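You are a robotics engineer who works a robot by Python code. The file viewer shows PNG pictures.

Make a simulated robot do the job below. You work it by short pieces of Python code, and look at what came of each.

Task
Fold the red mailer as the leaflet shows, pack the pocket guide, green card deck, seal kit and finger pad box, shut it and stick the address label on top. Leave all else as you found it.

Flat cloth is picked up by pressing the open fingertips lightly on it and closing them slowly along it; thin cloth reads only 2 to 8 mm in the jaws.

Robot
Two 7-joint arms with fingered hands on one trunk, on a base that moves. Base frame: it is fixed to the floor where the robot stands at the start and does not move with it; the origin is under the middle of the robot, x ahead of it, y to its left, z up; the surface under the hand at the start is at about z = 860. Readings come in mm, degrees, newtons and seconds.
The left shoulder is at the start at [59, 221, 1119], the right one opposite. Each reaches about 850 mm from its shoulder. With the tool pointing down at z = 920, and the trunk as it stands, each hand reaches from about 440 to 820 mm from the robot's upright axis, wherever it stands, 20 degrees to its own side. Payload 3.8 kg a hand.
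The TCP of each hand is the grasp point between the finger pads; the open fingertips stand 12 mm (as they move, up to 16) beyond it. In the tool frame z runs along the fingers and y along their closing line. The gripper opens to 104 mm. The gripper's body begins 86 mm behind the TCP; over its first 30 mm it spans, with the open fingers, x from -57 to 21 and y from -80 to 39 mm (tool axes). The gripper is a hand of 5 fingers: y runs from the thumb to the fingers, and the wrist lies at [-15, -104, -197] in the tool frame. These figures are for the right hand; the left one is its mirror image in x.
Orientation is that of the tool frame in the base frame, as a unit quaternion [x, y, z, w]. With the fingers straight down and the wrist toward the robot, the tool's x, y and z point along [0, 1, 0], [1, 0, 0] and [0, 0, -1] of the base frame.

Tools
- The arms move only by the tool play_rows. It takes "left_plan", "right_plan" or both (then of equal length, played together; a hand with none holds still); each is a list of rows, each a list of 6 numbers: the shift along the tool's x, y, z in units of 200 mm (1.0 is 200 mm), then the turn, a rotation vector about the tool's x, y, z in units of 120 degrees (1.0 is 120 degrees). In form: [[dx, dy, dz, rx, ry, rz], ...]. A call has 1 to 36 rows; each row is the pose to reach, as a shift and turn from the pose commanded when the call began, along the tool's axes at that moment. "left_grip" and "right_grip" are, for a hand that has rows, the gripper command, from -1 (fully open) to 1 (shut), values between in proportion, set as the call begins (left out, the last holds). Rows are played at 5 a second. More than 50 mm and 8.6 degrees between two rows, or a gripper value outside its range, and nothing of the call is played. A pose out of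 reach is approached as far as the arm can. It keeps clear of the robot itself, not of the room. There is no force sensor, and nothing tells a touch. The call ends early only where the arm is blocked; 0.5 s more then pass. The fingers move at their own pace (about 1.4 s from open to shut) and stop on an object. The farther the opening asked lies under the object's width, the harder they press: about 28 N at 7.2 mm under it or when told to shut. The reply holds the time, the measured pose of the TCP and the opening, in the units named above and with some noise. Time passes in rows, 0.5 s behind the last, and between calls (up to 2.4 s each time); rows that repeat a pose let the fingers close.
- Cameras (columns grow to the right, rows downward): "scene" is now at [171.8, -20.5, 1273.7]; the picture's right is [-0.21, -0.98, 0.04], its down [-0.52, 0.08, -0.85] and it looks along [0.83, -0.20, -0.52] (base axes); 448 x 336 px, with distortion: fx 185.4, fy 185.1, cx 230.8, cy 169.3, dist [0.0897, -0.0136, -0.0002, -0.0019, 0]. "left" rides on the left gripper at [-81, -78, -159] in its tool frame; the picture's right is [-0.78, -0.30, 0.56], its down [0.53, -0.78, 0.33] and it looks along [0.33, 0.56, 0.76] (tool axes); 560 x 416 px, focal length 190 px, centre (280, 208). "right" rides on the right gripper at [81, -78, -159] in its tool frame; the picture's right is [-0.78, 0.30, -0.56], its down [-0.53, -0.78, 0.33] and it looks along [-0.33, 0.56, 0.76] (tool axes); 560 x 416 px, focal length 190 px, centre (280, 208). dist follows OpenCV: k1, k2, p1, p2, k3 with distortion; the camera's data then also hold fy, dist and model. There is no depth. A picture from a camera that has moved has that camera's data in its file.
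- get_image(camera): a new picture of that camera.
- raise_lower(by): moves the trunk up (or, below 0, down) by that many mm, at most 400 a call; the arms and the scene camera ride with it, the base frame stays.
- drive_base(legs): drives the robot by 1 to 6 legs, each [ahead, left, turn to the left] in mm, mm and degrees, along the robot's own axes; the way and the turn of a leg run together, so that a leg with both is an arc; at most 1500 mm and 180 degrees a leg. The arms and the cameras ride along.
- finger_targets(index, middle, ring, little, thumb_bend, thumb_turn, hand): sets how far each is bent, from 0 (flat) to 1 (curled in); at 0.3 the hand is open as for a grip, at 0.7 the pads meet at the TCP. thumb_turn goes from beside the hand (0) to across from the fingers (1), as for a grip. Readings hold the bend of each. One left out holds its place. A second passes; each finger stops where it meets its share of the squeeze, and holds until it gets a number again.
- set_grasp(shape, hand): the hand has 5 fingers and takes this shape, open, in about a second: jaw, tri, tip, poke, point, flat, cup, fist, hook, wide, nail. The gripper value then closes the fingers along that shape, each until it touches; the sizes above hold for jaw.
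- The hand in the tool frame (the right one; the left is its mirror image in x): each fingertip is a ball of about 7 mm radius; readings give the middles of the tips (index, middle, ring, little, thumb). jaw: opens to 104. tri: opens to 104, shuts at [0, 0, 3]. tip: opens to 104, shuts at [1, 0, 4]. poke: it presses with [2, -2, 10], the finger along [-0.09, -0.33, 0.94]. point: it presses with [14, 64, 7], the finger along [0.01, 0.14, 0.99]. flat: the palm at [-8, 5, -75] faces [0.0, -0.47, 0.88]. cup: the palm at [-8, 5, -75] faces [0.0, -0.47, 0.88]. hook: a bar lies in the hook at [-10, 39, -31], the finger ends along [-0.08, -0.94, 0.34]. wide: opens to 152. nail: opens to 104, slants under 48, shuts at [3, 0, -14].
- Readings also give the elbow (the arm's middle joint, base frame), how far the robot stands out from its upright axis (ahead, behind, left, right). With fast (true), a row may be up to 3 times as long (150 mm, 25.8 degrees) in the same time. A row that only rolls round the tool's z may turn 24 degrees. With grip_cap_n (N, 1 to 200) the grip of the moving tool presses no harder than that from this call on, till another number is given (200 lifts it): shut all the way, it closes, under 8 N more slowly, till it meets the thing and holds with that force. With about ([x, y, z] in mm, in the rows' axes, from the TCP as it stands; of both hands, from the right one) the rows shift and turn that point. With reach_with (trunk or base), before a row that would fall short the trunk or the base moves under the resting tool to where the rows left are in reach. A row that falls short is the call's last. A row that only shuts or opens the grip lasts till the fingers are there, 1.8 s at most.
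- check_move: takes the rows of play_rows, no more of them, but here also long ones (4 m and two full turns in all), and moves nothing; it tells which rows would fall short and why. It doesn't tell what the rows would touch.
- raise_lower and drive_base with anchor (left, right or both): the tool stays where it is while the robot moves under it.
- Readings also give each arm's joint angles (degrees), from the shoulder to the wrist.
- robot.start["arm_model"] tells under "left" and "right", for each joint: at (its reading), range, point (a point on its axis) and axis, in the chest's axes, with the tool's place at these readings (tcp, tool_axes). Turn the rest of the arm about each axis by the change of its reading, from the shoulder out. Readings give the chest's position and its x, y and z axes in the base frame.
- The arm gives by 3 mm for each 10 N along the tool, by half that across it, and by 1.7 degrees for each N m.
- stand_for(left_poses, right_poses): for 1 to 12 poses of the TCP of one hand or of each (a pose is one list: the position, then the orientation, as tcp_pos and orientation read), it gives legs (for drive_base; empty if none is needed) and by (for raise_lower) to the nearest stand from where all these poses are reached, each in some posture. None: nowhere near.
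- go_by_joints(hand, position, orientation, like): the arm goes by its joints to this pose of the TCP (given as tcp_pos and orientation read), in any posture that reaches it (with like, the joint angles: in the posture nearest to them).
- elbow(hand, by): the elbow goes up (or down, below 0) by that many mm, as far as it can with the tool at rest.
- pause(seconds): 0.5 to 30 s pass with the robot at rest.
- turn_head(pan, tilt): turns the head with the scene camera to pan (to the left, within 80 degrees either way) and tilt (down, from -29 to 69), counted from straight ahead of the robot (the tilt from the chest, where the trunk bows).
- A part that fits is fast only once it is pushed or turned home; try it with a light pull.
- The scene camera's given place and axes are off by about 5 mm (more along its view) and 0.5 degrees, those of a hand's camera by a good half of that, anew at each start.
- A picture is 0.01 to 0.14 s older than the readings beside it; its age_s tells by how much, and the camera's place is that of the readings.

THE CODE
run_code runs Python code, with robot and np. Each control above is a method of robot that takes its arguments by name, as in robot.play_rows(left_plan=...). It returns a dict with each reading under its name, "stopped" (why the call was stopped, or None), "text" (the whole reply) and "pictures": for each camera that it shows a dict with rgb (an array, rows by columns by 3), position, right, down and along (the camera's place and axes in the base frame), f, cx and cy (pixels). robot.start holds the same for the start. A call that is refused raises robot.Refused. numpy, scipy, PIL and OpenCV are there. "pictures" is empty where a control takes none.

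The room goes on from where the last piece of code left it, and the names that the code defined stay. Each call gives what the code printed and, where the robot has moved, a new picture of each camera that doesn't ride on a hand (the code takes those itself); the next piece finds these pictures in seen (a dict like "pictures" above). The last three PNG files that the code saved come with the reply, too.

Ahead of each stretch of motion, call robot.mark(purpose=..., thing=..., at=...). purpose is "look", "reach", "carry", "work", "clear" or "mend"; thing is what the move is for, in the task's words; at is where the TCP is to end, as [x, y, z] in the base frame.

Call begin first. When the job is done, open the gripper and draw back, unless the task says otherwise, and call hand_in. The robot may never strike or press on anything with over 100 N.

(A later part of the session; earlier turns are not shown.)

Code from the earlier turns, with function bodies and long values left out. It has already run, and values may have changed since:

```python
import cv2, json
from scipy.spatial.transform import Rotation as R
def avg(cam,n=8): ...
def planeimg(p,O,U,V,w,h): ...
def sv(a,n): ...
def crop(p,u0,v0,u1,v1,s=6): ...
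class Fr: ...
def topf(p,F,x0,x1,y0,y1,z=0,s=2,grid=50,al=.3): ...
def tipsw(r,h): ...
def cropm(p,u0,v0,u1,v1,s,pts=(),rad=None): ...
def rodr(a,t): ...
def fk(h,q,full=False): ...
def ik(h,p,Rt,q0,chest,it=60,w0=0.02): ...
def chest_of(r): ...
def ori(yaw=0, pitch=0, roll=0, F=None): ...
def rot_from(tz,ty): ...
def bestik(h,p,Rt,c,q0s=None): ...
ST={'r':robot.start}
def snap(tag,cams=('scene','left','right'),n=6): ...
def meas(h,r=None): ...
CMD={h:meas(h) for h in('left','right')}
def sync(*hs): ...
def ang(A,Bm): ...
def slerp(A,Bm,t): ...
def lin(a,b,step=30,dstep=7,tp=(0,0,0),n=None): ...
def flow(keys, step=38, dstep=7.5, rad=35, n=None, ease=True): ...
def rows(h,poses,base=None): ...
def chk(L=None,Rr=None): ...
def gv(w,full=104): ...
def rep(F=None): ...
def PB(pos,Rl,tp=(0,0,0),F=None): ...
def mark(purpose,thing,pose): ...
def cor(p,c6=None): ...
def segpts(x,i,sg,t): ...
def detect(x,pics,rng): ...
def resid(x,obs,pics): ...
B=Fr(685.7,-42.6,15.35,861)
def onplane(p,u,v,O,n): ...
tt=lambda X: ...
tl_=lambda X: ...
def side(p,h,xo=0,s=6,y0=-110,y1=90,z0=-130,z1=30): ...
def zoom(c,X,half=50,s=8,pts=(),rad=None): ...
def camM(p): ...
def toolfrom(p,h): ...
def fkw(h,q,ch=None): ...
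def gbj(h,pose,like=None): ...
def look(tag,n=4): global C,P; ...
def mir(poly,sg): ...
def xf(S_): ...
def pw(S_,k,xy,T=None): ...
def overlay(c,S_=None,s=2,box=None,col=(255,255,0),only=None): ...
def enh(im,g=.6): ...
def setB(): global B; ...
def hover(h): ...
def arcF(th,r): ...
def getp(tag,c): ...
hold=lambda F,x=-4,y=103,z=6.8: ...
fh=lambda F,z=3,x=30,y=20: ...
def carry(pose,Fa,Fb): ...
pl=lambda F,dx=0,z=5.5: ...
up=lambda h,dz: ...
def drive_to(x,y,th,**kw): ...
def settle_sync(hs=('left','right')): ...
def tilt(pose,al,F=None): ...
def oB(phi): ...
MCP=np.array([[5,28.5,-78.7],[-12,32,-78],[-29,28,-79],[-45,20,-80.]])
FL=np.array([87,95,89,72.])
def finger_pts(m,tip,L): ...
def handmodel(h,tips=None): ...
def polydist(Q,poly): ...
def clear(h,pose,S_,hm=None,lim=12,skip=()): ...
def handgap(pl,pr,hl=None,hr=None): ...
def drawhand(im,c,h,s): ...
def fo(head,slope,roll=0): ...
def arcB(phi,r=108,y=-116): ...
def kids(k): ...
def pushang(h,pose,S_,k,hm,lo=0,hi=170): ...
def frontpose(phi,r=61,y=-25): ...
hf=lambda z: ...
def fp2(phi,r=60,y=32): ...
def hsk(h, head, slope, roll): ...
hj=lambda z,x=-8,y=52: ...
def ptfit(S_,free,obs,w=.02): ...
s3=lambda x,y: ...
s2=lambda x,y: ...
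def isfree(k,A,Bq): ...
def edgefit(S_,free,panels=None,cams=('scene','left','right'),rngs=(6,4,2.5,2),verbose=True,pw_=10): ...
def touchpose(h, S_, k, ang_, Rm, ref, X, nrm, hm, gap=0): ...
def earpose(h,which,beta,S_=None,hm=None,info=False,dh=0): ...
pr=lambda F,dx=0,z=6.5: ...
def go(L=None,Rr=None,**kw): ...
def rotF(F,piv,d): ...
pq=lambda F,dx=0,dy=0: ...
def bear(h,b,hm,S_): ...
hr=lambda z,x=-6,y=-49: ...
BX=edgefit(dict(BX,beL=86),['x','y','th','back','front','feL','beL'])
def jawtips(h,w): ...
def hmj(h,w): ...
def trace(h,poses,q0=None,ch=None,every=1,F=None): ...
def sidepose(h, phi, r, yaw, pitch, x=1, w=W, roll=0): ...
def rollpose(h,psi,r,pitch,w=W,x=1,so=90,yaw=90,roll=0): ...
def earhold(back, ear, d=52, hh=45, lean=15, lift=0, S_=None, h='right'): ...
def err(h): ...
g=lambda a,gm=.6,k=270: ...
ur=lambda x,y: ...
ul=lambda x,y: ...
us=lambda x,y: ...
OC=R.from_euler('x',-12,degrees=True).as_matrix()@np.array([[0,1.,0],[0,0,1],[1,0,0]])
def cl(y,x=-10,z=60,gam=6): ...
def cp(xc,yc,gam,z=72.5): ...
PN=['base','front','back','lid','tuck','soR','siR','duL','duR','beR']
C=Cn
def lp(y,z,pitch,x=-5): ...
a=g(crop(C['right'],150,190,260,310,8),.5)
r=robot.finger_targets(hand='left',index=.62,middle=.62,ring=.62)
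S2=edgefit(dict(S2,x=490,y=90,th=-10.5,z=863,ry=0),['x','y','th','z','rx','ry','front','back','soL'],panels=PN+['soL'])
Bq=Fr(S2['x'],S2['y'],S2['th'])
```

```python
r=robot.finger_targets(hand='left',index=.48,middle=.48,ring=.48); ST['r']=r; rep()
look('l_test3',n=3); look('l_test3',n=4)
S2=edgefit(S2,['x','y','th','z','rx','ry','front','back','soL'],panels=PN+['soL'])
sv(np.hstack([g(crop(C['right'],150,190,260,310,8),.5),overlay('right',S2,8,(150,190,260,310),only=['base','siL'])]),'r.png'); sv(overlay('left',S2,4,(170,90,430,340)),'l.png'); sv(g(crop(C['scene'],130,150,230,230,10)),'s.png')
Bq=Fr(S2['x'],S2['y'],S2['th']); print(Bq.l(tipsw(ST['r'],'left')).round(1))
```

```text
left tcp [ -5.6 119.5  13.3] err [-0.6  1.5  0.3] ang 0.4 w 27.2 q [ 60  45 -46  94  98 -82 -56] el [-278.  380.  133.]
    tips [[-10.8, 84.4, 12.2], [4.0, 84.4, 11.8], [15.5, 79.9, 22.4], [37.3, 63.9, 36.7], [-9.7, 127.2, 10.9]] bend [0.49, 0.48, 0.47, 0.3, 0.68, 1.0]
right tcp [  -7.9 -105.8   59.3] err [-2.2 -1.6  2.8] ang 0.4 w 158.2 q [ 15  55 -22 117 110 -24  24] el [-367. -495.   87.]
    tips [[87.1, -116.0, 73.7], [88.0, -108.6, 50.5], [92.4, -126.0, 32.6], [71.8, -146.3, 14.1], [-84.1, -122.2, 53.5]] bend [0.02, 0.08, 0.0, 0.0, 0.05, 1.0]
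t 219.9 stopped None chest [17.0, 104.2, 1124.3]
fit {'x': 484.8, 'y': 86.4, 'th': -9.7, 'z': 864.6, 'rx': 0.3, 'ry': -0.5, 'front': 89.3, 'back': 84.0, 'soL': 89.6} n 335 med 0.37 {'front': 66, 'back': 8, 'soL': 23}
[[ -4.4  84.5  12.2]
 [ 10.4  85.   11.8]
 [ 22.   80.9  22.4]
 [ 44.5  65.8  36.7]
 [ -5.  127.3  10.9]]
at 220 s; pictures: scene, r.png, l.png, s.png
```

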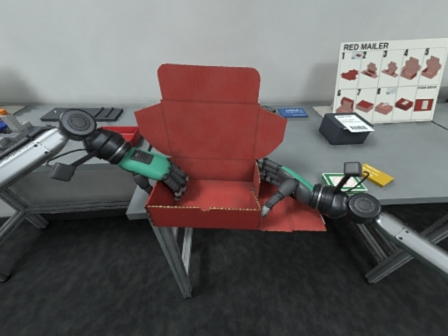

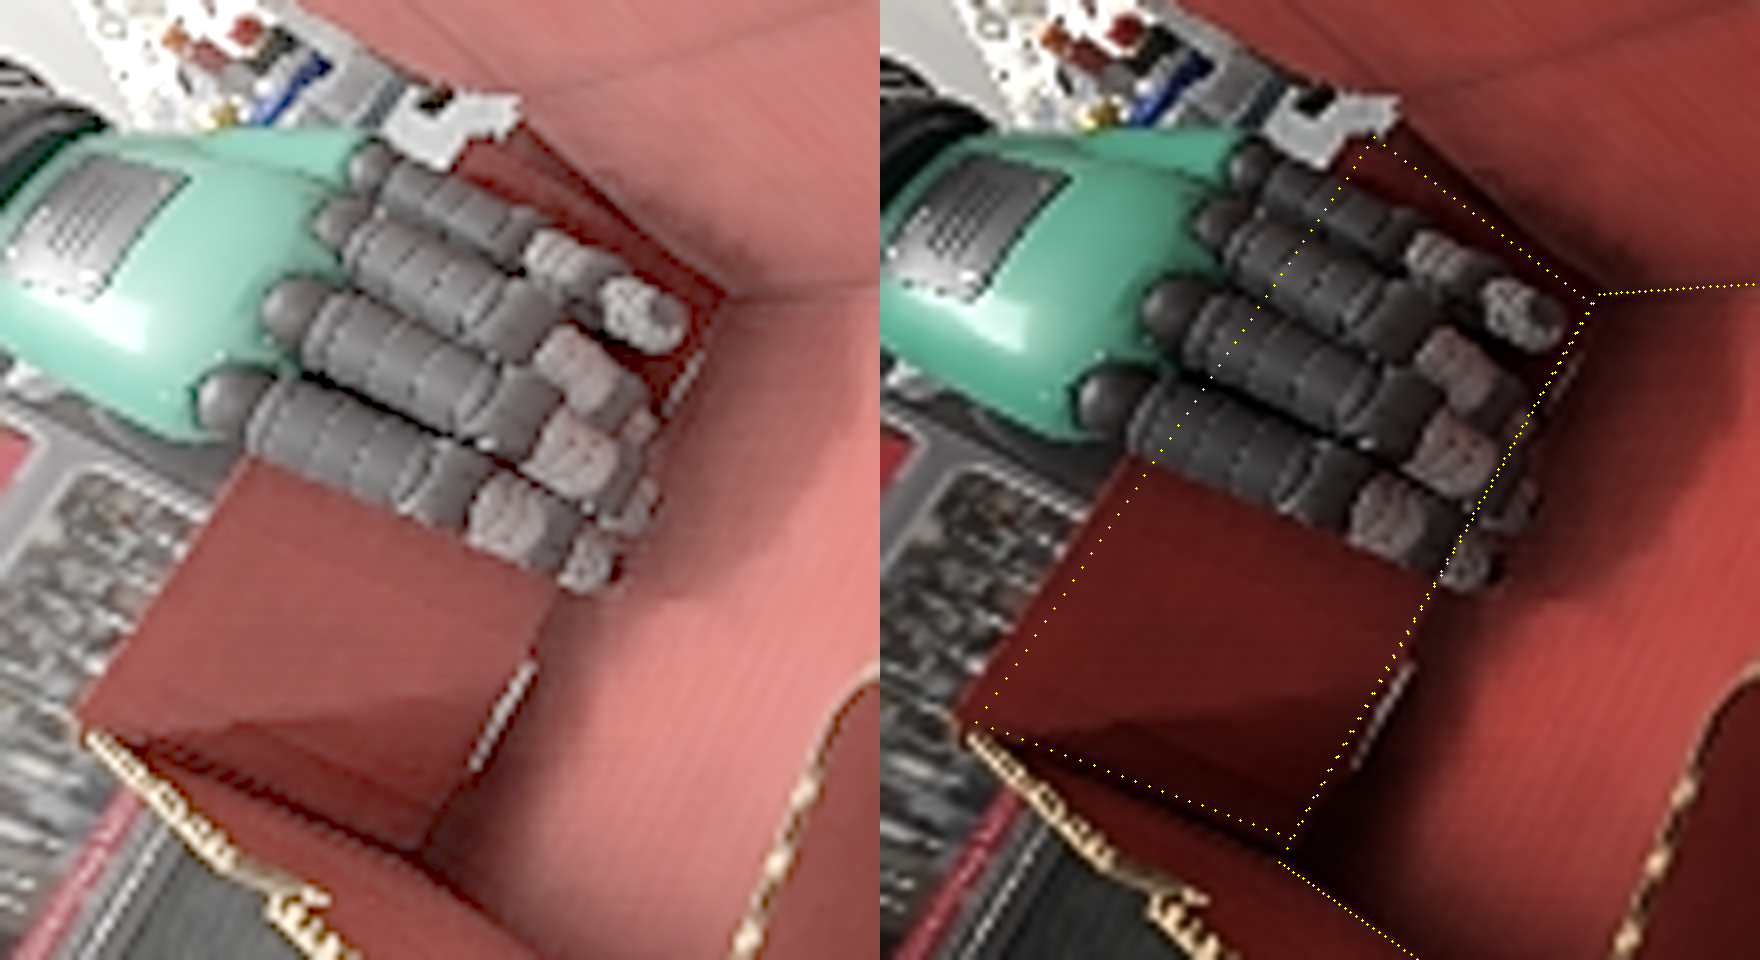

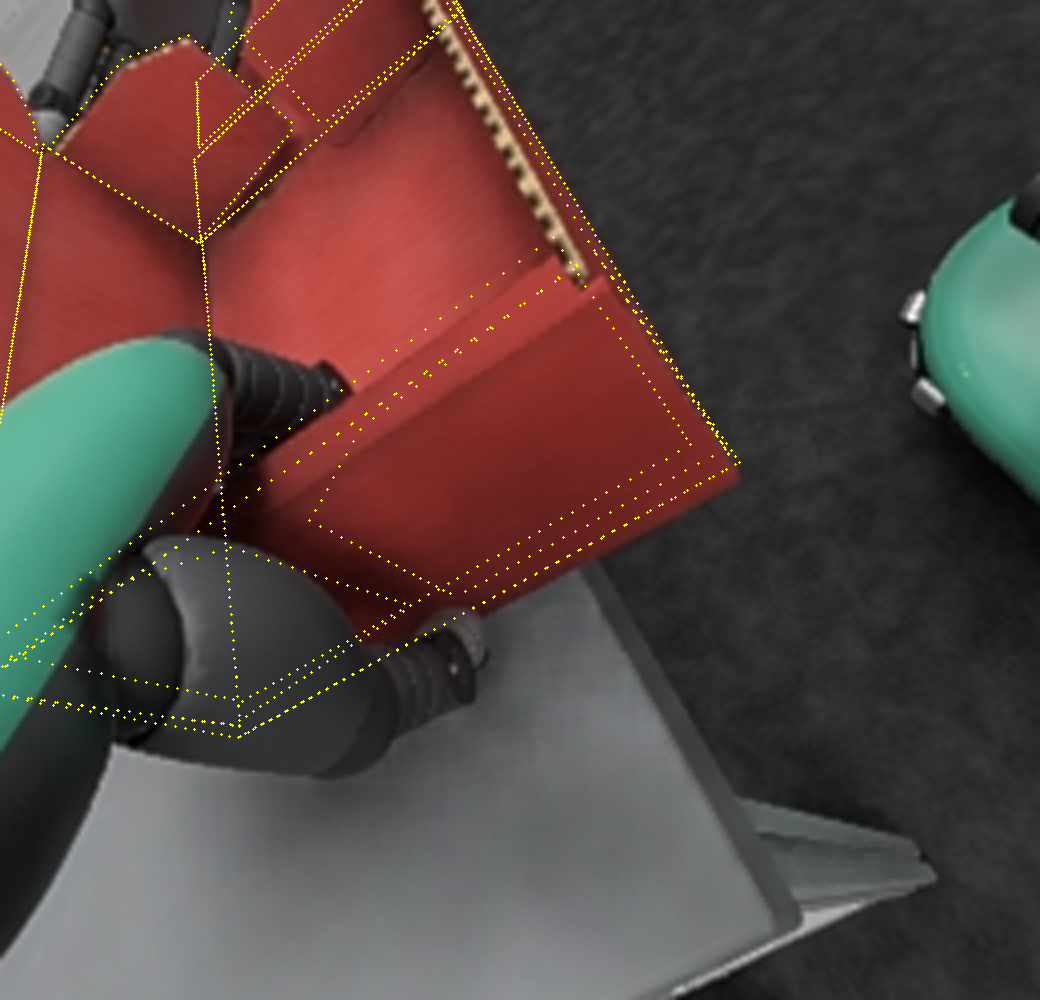

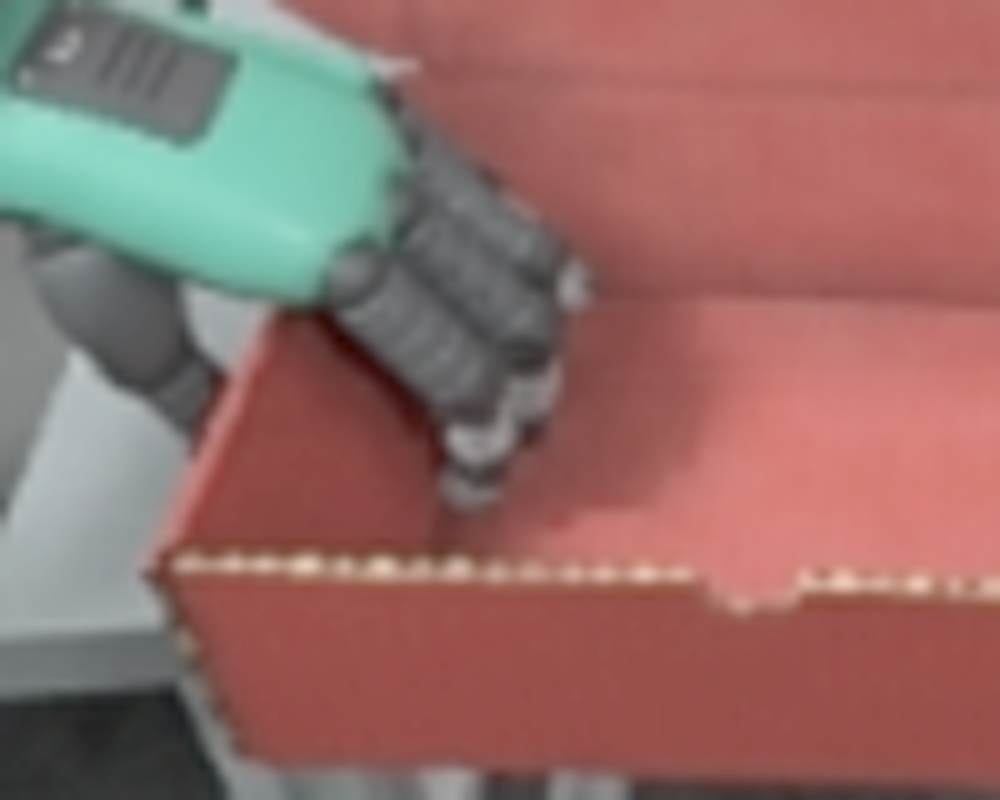

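```python
S4=dict(S2)
def rect(p,O,ex,ey,x0,x1,y0,y1,s=8):
    return planeimg(p,O+ex*x0+ey*y1,ex/s,-ey/s,int((x1-x0)*s),int((y1-y0)*s))
ims=[]
for tag,Sx in(('resume',(506.9,77.8,-3.3)),('r_ear',(505.8,77.4,-3.3))):
    F=Fr(*Sx); p=getp(tag,'right')
    im=g(rect(p,F.w([0,0,2.3]),F.d([1,0,0]),F.d([0,1,0]),-80,90,-130,-95),.7).copy()
    for y in(-110,-120): cv2.line(im,(0,int((-95-y)*8)),(30,int((-95-y)*8)),(255,255,0),1); cv2.line(im,(1330,int((-95-y)*8)),(1360,int((-95-y)*8)),(255,255,0),1)
    for x in range(-80,90,10): cv2.line(im,((x+80)*8,0),((x+80)*8,14),(255,255,0),1); cv2.putText(im,str(x),((x+80)*8+2,26),0,.4,(255,255,0),1)
    ims.append(im)
F=Fr(505.8,77.4,-3.3); p=getp('r_ear','right'); ims.append(g(rect(p,F.w([0,0,2.3]),F.d([1,0,0]),F.d([0,1,0]),-80,90,-295,-260),.7))
F=Fr(509.3,73.1,-4.4); p=getp('r_span','right'); ims.append(g(rect(p,F.w([0,0,2.3]),F.d([1,0,0]),F.d([0,1,0]),-80,90,-295,-260),.7))
sv(np.vstack(ims),'r.png')
sv(np.hstack([g(crop(getp(t,'right'),195,255,230,297,12),.45) for t in('l_pinch4','l_pinch5','l_pinch6','l_test2')]),'l.png')
sv(g(crop(getp('r_span','right'),420,205,460,260,16),.8),'s.png')
```

```text
at 220 s; pictures: r.png, l.png, s.png
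```

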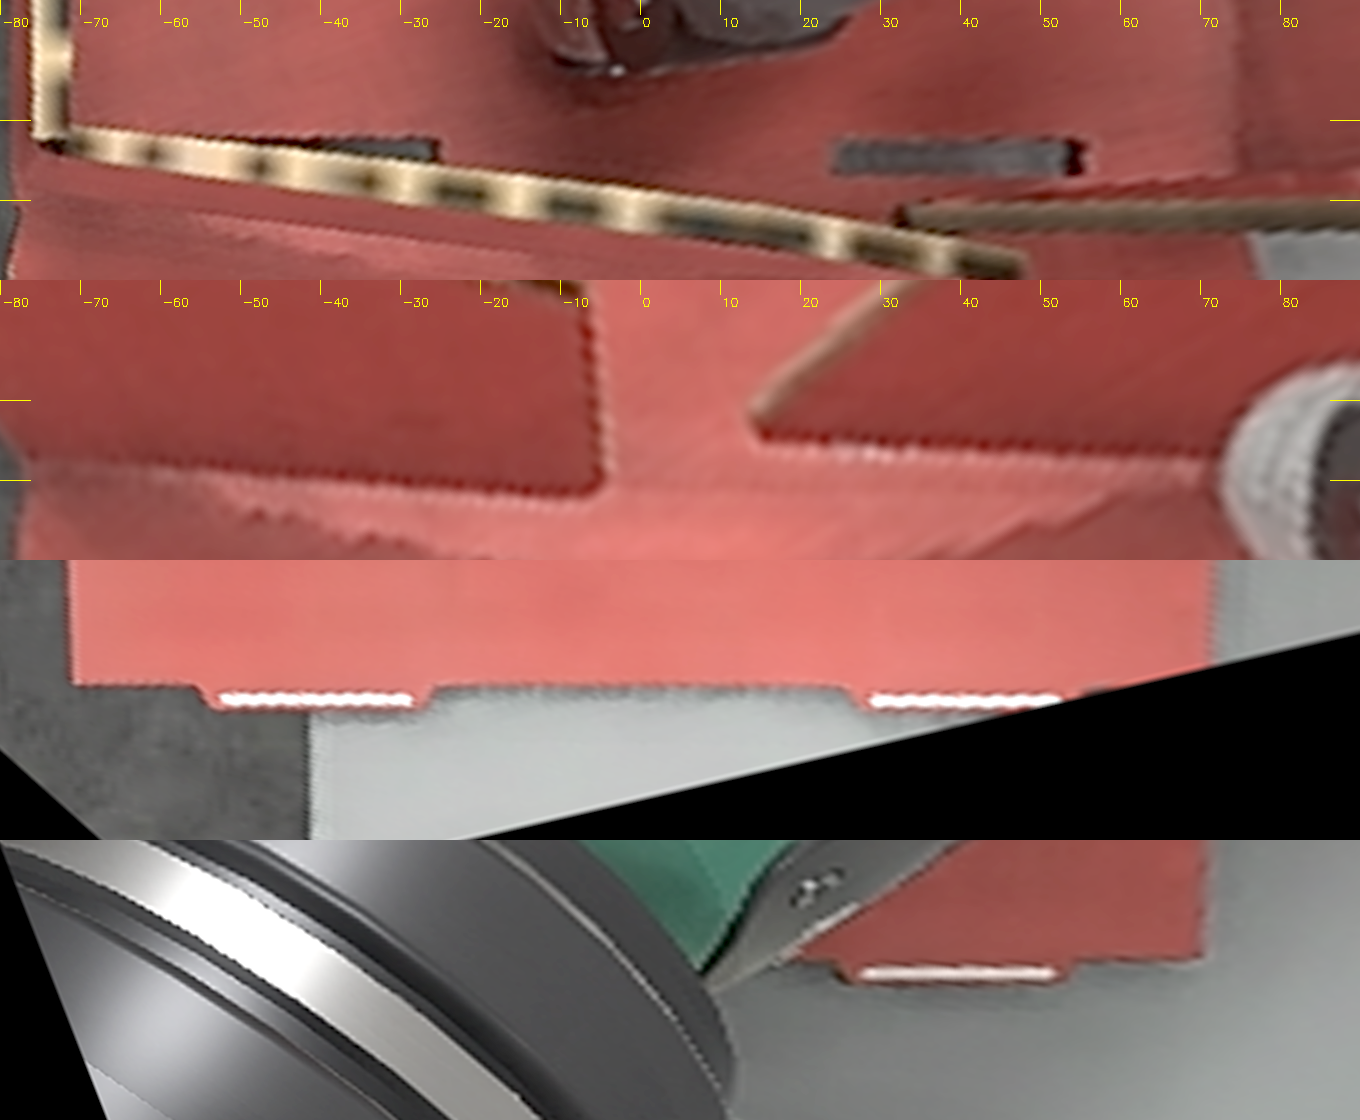

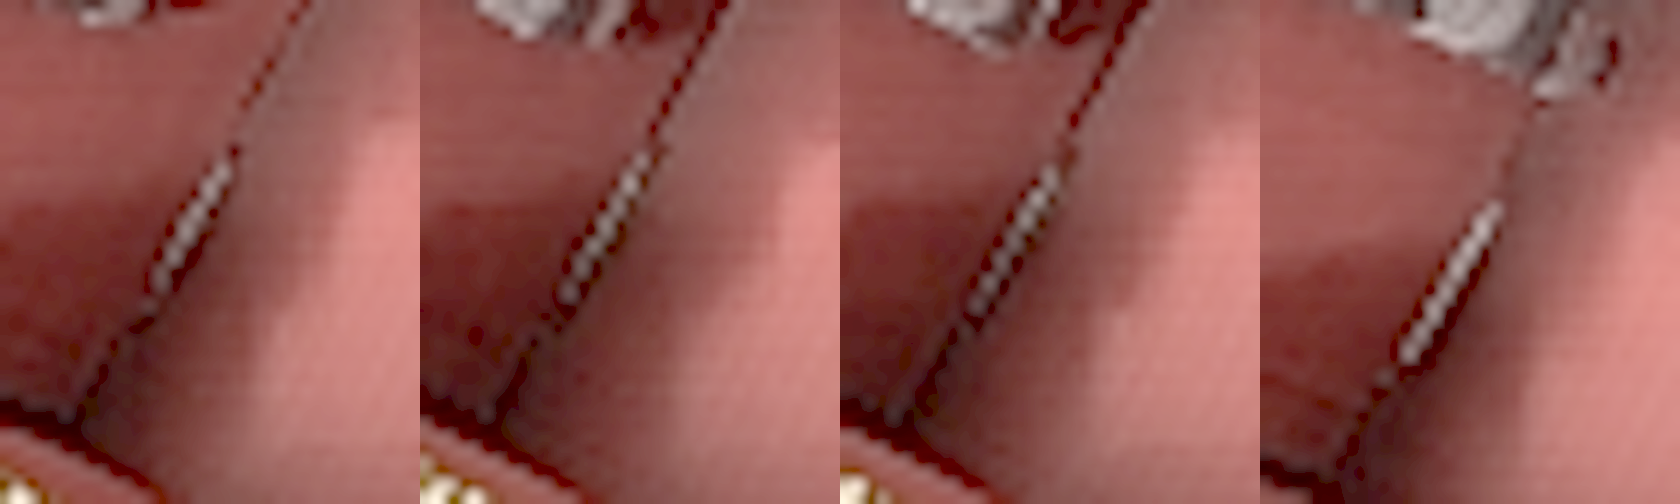

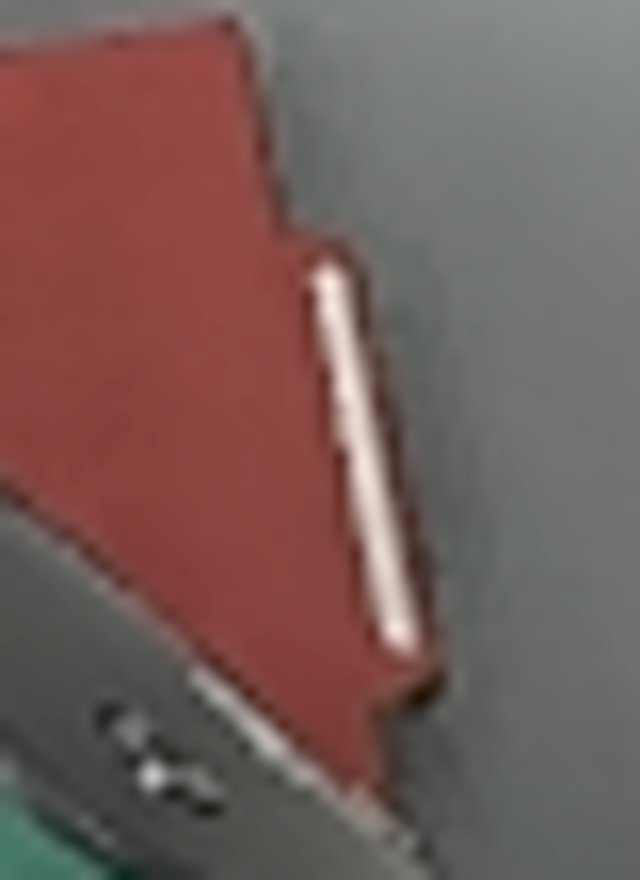

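```python
BX.update({k:S4[k] for k in('x','y','th','front','back')}); setB()
p0=CMD['left']; print(B.l(p0[0]))
hov=lp(132,104,8,x=-8)
A=[p0]*3+flow([p0,lp(112,40,5,x=-2),lp(116,90,7,x=-6),hov],step=30,rad=15)
Rb=(CMD['right'][0]+B.d([-3,-10,0]),CMD['right'][1])
mark('mend','left inner panel of the mailer',hov)
r=go(A,lin(CMD['right'],Rb,n=3),lg=gv(100),quiet=True)
r=robot.finger_targets(hand='right',index=0,middle=0,ring=0,thumb_bend=0)
r=robot.finger_targets(hand='left',index=.45,middle=.45,ring=1,little=1,thumb_bend=.66); ST['r']=r; rep(); print(r['left_fingertips'])
look('l_pad',n=2); look('l_pad',n=4)
S2=edgefit(dict(BX,soL=78,stL=45,siL=82),['x','y','th','front','back','soL','stL','siL','beR','feR'],pw_=5)
sv(overlay('right',S2,3,(100,60,480,380)),'r.png'); sv(overlay('scene',S2,5,(100,30,340,240)),'s.png'); sv(crop(C['left'],170,90,430,340,4),'l.png')
```

```text
[  0.1 118.2  13. ]
left tcp [ -8.7 132.  103.3] err [-0.7 -0.  -0.7] ang 0.5 w 41.1 q [ 67  47 -40  95 107 -89 -54] el [-280.  379.  162.]
    tips [[-14.6, 89.6, 103.8], [2.2, 93.2, 104.9], [17.8, 130.2, 109.5], [32.1, 126.2, 116.2], [-14.6, 145.6, 97.8]] bend [0.43, 0.45, 0.73, 0.7, 0.66, 0.98]
right tcp [   3.8 -112.1   55.5] err [-1.3  1.8 -1. ] ang 0.1 w 158.4 q [ 12  56 -19 117 112 -24  22] el [-345. -509.   85.]
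    tips [[101.6, -120.1, 71.9], [111.9, -119.0, 48.9], [104.8, -128.8, 29.1], [85.0, -149.8, 10.6], [-69.3, -128.4, 55.0]] bend [0.0, 0.0, 0.0, 0.0, 0.07, 0.97]
t 224.4 stopped None chest [17.0, 104.3, 1124.3]
[[-6.0, 42.1, 5.3], [10.8, 38.7, 3.8], [26.5, 2.6, -5.7], [40.9, 7.5, -11.7], [-5.9, -14.2, 3.5]]
fit {'x': 481.4, 'y': 87.7, 'th': -10.3, 'front': 92.2, 'back': 83.0, 'soL': 86.4, 'stL': 34.6, 'siL': 83.8, 'beR': 86.4, 'feR': 88.1} n 475 med 0.40 {'front': 44, 'back': 12, 'soL': 33, 'stL': 30, 'siL': 50, 'feR': 20, 'beR': 25}
at 224 s; pictures: scene, r.png, s.png, l.png
```

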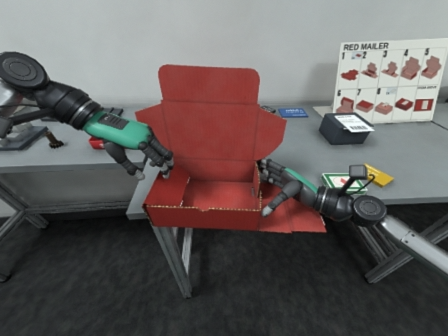

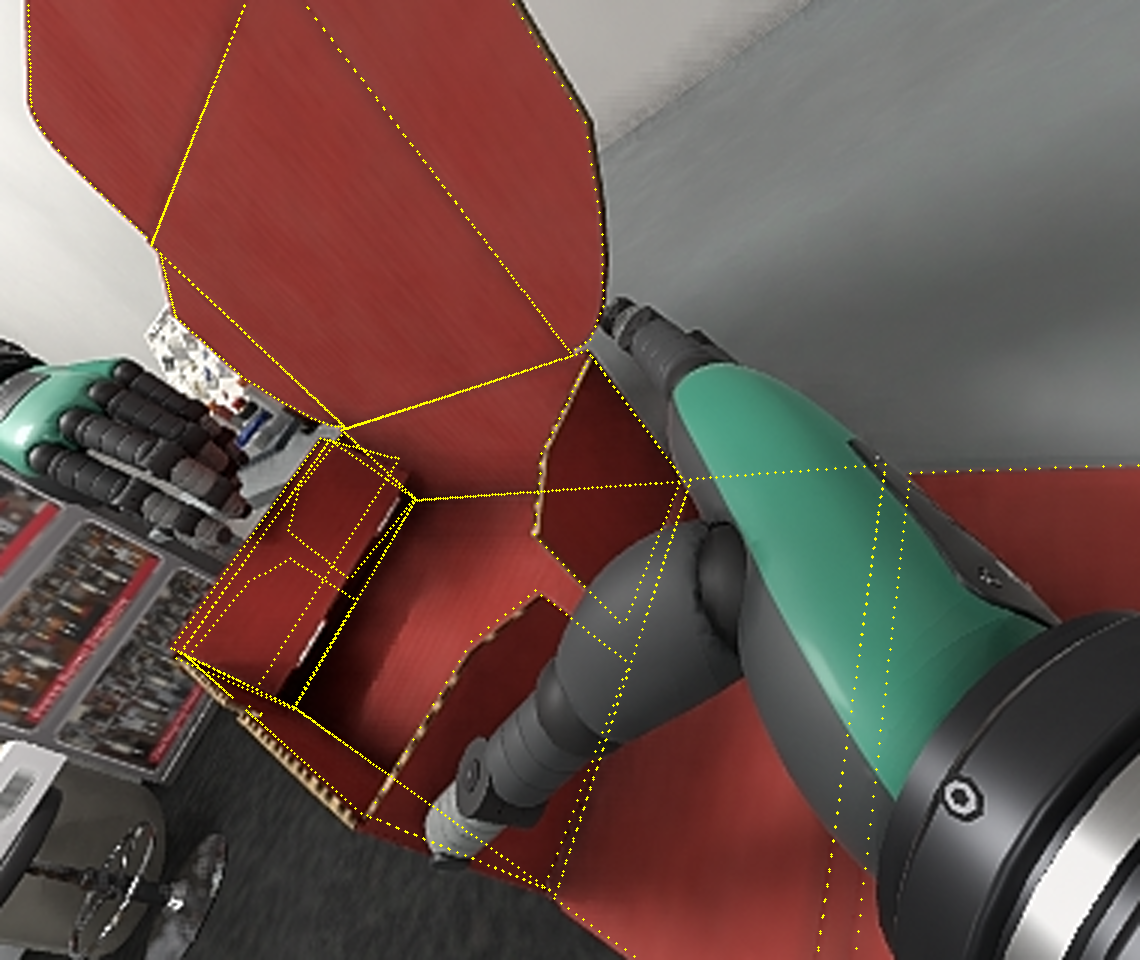

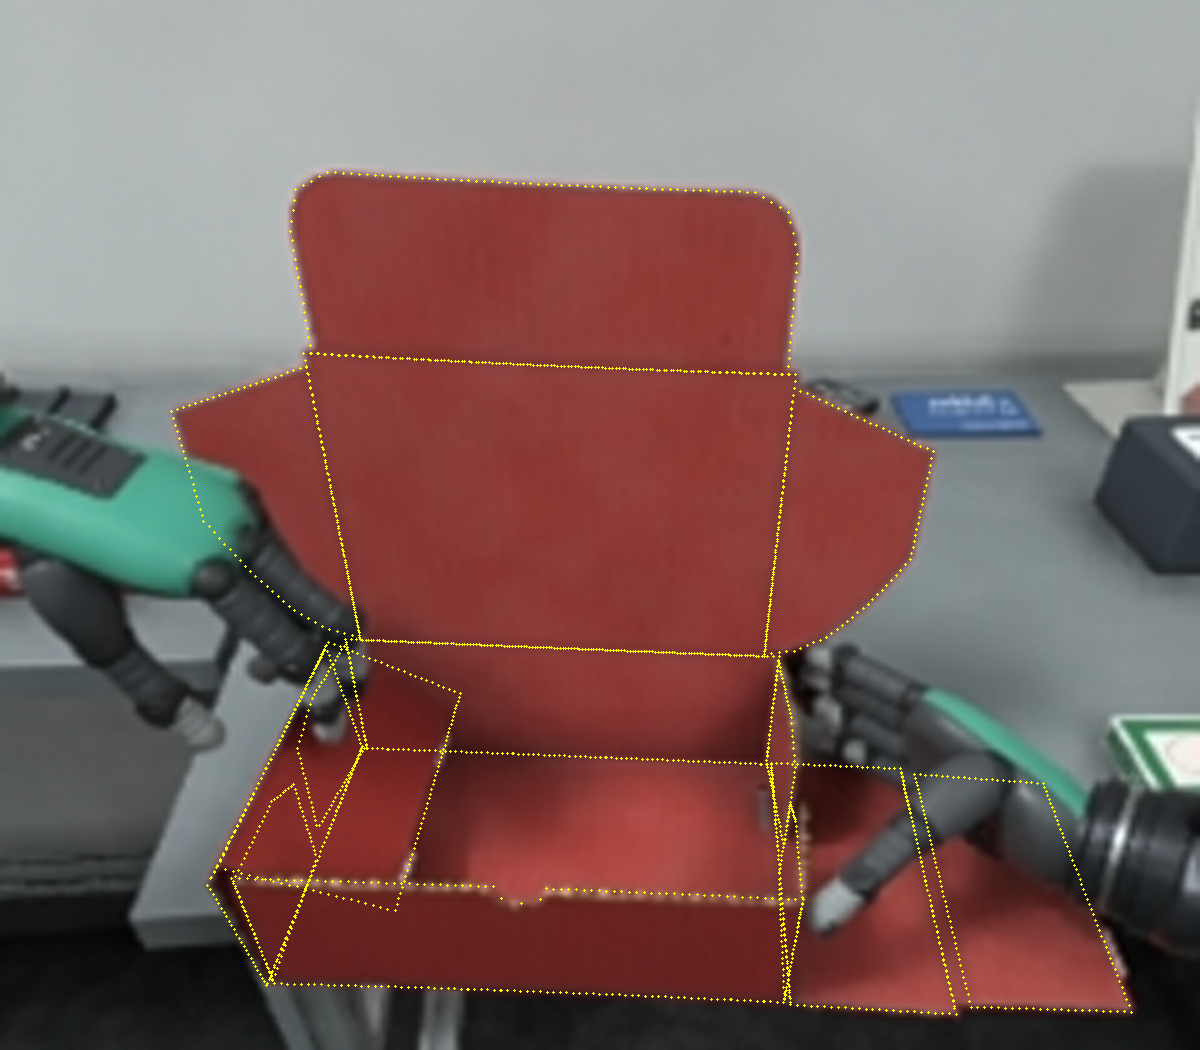

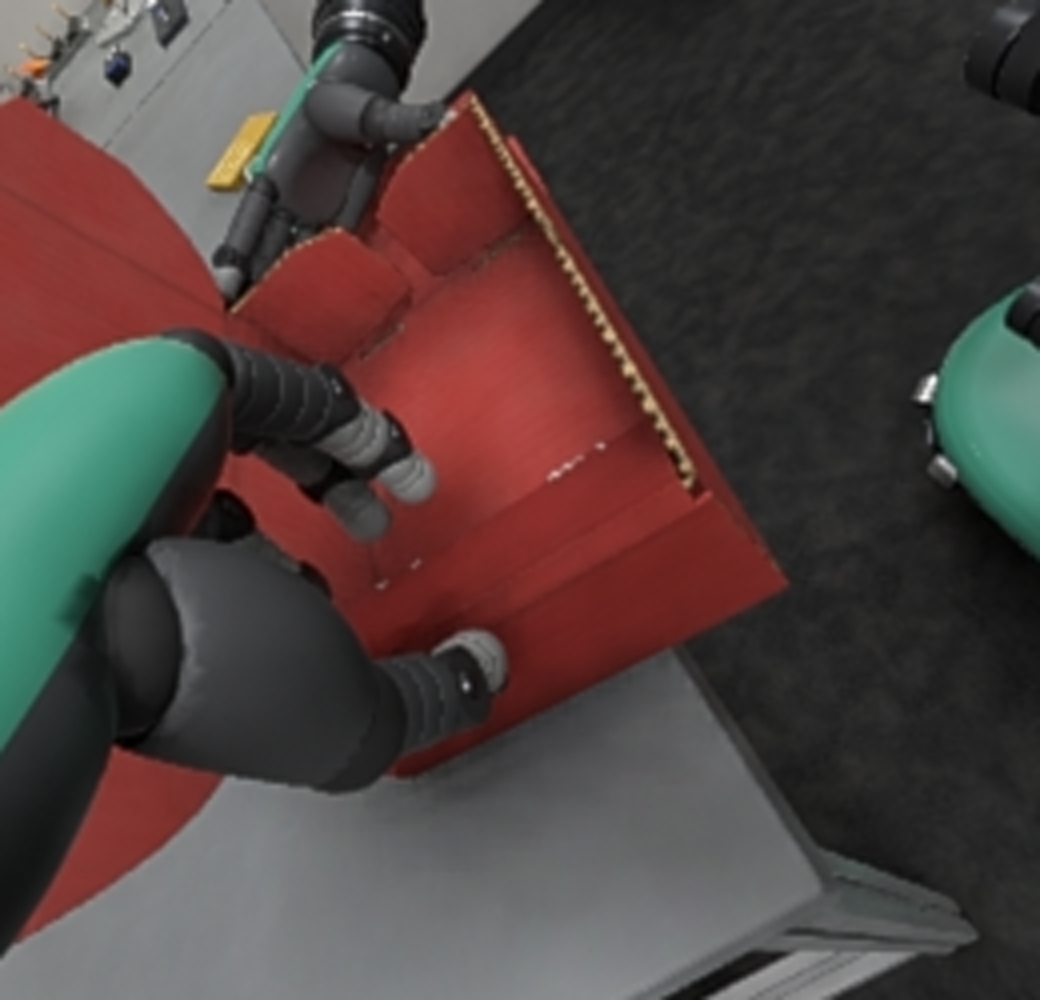

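```python
BX.update({k:S2[k] for k in('x','y','th','back','beR','feR')}); BX.update(x=482.3,front=90,soL=85,stL=45,siL=87); setB()
def cm(x,y,gam=3,z=60): return PB((x,y,z),R.from_euler('z',gam,degrees=True).as_matrix()@OC)
mark('mend','front and back walls of the mailer',cm(-11,-102))
r=go(None,flow([CMD['right'],(CMD['right'][0]+B.d([-2,-14,2]),CMD['right'][1]),cm(-11,-141,3,62)],step=14,rad=8,ease=False),quiet=True)
r=robot.finger_targets(hand='right',index=1,middle=.02); ST['r']=r
r=robot.pause(seconds=1.3); ST['r']=r; rep(); print(r['left_fingertips']); print(r['right_fingertips'])
look('pads',n=4)
sv(crop(C['right'],100,130,420,400,4),'r.png'); sv(crop(C['scene'],100,110,320,240,6),'s.png'); sv(crop(C['left'],170,90,430,340,4),'l.png')
```

```text
left tcp [ -7.5 131.1 103.1] err [-0.9 -0.  -0.9] ang 0.5 w 38.8 q [ 67  47 -40  95 107 -89 -54] el [-281.  376.  161.]
    tips [[-12.9, 91.9, 104.4], [3.8, 92.3, 104.7], [16.6, 149.6, 164.0], [27.4, 153.3, 161.9], [-12.4, 144.6, 98.0]] bend [0.45, 0.45, 1.0, 0.96, 0.66, 0.99]
right tcp [ -13.  -141.    60.6] err [-2.   0.  -1.4] ang 0.2 w 47.6 q [ -2  61  -9 124 114 -18  21] el [-374. -531.  108.]
    tips [[-26.8, -158.2, 67.9], [91.0, -153.7, 54.1], [86.4, -165.5, 34.4], [65.0, -184.9, 15.9], [-88.3, -151.9, 59.2]] bend [0.81, 0.02, 0.0, 0.0, 0.06, 0.97]
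t 228.2 stopped None chest [17.0, 104.3, 1124.3]
[[-5.9, 38.9, 4.0], [10.8, 38.7, 3.8], [24.7, -9.7, -62.6], [35.5, -13.6, -61.0], [-4.8, -14.1, 3.2]]
[[3.7, -14.7, -17.7], [-10.4, 103.2, -16.5], [-32.1, 97.9, -23.6], [-54.0, 75.5, -37.5], [-2.7, -75.8, -6.5]]
at 228 s; pictures: scene, r.png, s.png, l.png
```

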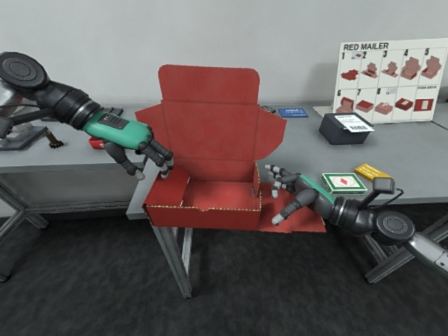

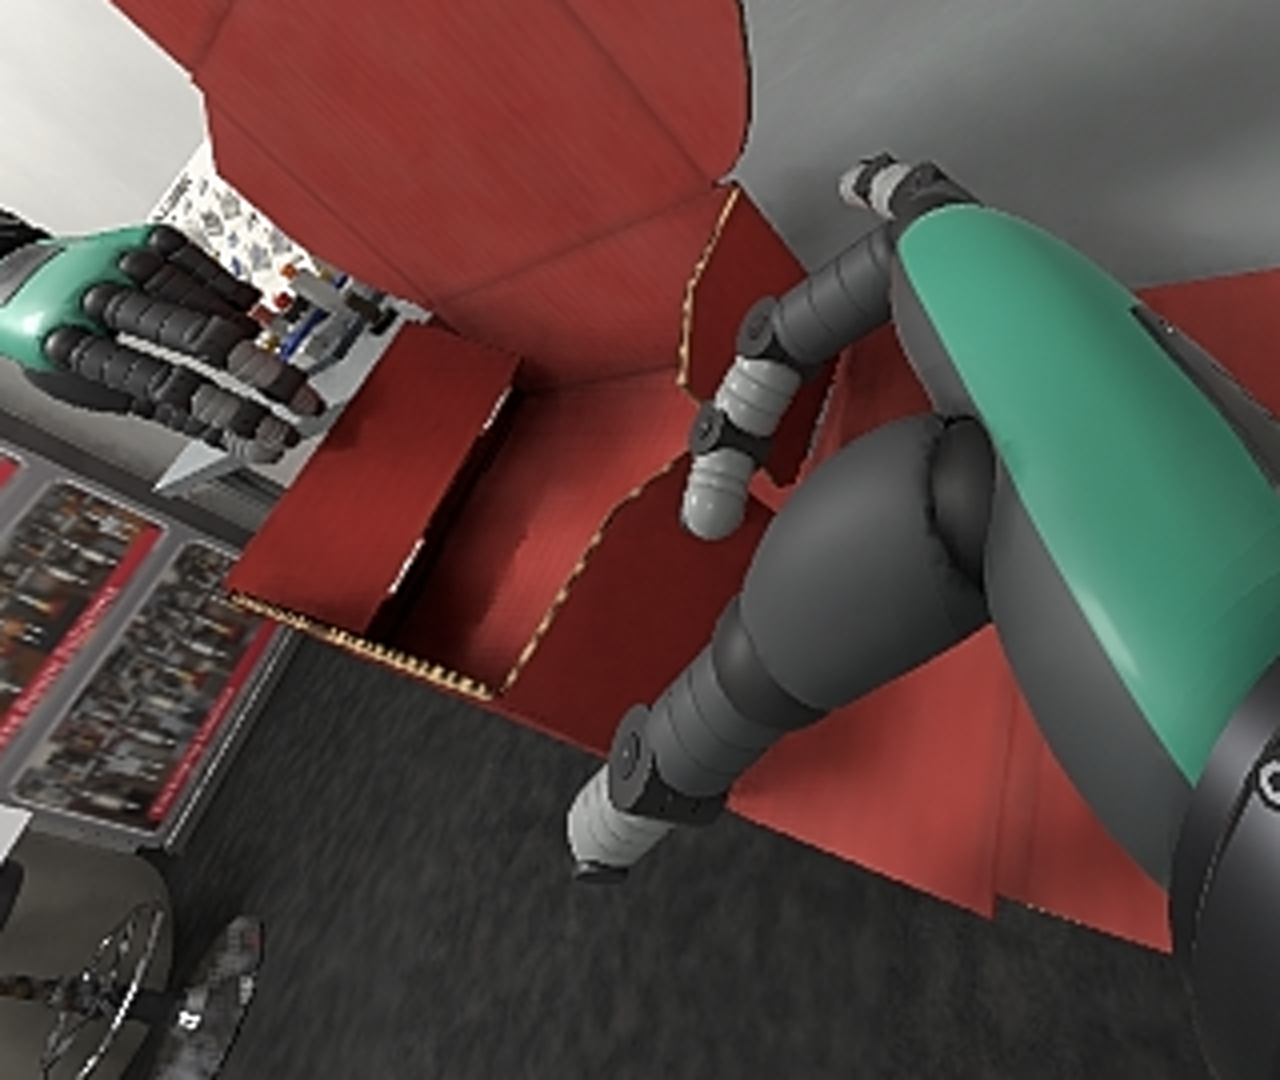

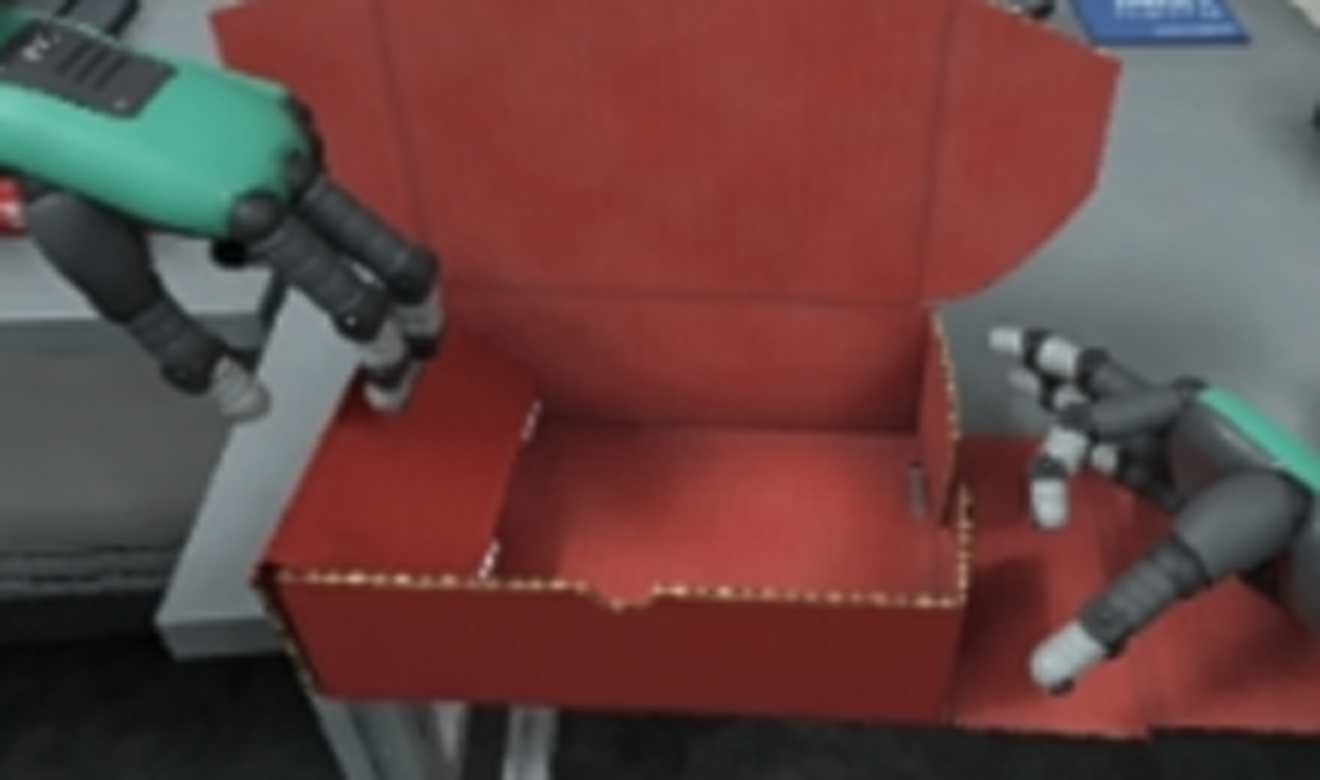

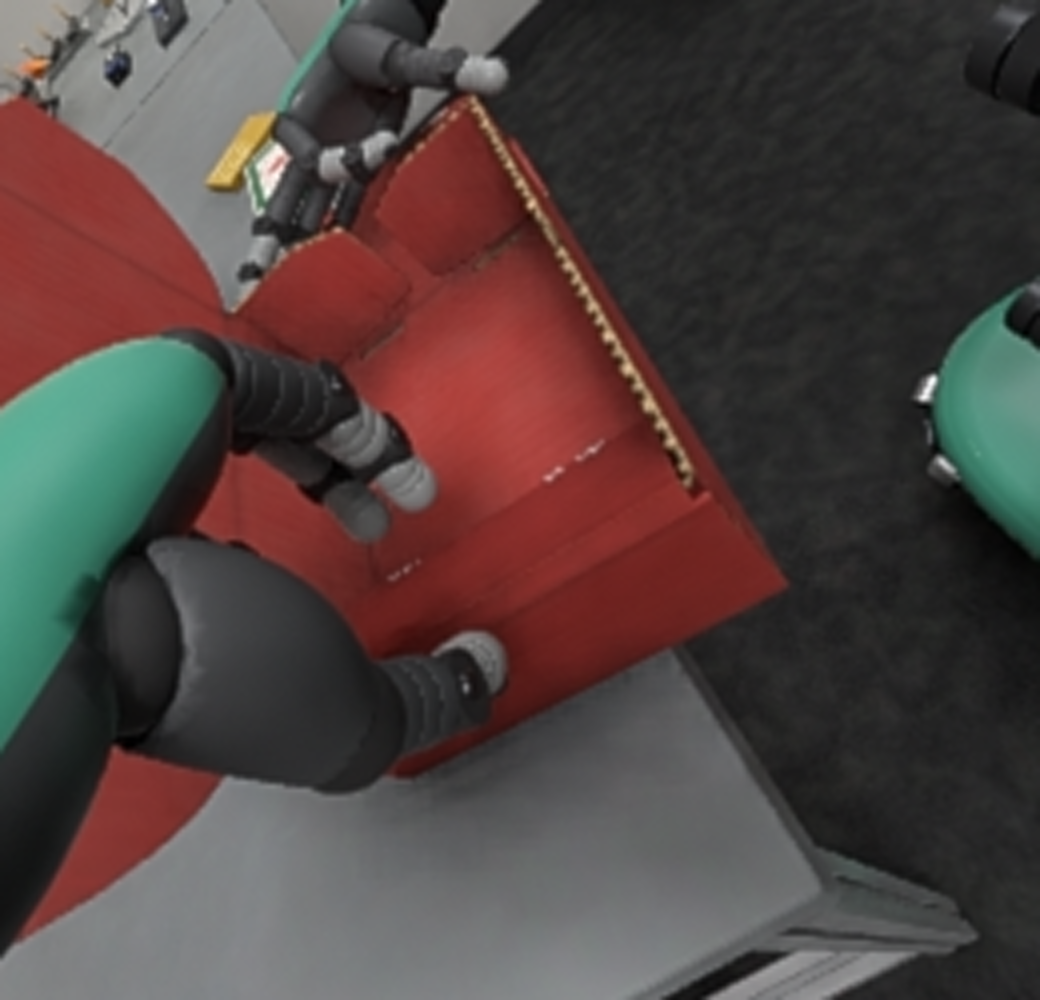

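```python
tipsP=np.array(ST['r']['left_fingertips']); hmP=handmodel('left',tipsP)
for i in(2,3): print([j.round(1).tolist() for j in finger_pts(MCP[i],tipsP[i]*[-1,1,1],FL[i])])
p,Rm=meas('left'); J=np.array([j*[-1,1,1] for i in range(4) for j in finger_pts(MCP[i],tipsP[i]*[-1,1,1],FL[i])])
sv(cropm(C['right'],100,170,200,260,12,p+J@Rm.T),'r.png'); sv(cropm(C['scene'],110,120,190,190,14,p+J@Rm.T),'s.png')
Sx=dict(BX,soL=90,stL=55,siL=95,feL=90,beL=90,back=90)
for pitch in(0,6,12):
  for z in(60,50,44,38): print(pitch,z,B.l(lp(118,z,pitch)[0]+tipsP@lp(118,z,pitch)[1].T).round()[[1,4]].tolist(),clear('left',lp(118,z,pitch),Sx,hmP,8,skip=('feL','beL')))
S2=edgefit(dict(BX,soL=85,stL=50,siL=85),['x','y','th','front','back','soL','stL','siL'],pw_=5)
```

```text
[[-29.0, 28.0, -79.0], [-25.6, 11.9, -35.3], [-23.9, -11.1, -45.8], [-24.7, -9.7, -62.6]]
[[-45.0, 20.0, -80.0], [-38.6, 10.3, -44.0], [-34.8, -9.4, -48.1], [-35.5, -13.6, -61.0]]
0 60 [[6.0, 79.0, 56.0], [-10.0, 132.0, 57.0]] {'soL': ('thumb3', 2), 'stL': ('thumb2', 4), 'siL': ('ring1', 5)}
0 50 [[6.0, 79.0, 46.0], [-10.0, 132.0, 47.0]] {'soL': ('thumb3', 2), 'stL': ('ring2', -3), 'siL': ('ring2', -3)}
0 44 [[6.0, 79.0, 40.0], [-10.0, 132.0, 41.0]] {'soL': ('ring2', -1), 'stL': ('ring2', -6), 'siL': ('ring2', -8)}
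0 38 [[6.0, 79.0, 34.0], [-10.0, 132.0, 35.0]] {'soL': ('ring2', -5), 'stL': ('little2', -8), 'siL': ('little2', -8)}
6 60 [[6.0, 79.0, 60.0], [-10.0, 132.0, 55.0]] {'soL': ('thumb3', 1), 'stL': ('ring1', 5), 'siL': ('ring1', 5)}
6 50 [[6.0, 79.0, 50.0], [-10.0, 132.0, 45.0]] {'soL': ('thumb3', 1), 'stL': ('ring2', -3), 'siL': ('ring1', -4)}
6 44 [[6.0, 79.0, 44.0], [-10.0, 132.0, 39.0]] {'soL': ('ring2', -2), 'stL': ('ring2', -9), 'siL': ('ring1', -7)}
6 38 [[6.0, 79.0, 38.0], [-10.0, 132.0, 33.0]] {'soL': ('ring2', -8), 'stL': ('ring2', -8), 'siL': ('ring1', -9)}
12 60 [[6.0, 79.0, 64.0], [-10.0, 131.0, 54.0]] {'soL': ('thumb3', 1), 'stL': ('ring1', 5), 'siL': ('ring1', 5)}
12 50 [[6.0, 79.0, 54.0], [-10.0, 131.0, 44.0]] {'soL': ('thumb3', 1), 'stL': ('ring1', -5), 'siL': ('ring1', -5)}
12 44 [[6.0, 79.0, 48.0], [-10.0, 131.0, 38.0]] {'soL': ('ring2', -4), 'stL': ('ring1', -7), 'siL': ('ring1', -9)}
12 38 [[6.0, 79.0, 42.0], [-10.0, 131.0, 32.0]] {'soL': ('ring2', -8), 'stL': ('little1', -8), 'siL': ('ring1', -9)}
fit {'x': 482.2, 'y': 87.5, 'th': -10.2, 'front': 91.6, 'back': 83.0, 'soL': 86.3, 'stL': 41.1, 'siL': 78.5} n 502 med 0.39 {'front': 56, 'back': 11, 'soL': 43, 'stL': 30, 'siL': 44}
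at 228 s; pictures: r.png, s.png
```

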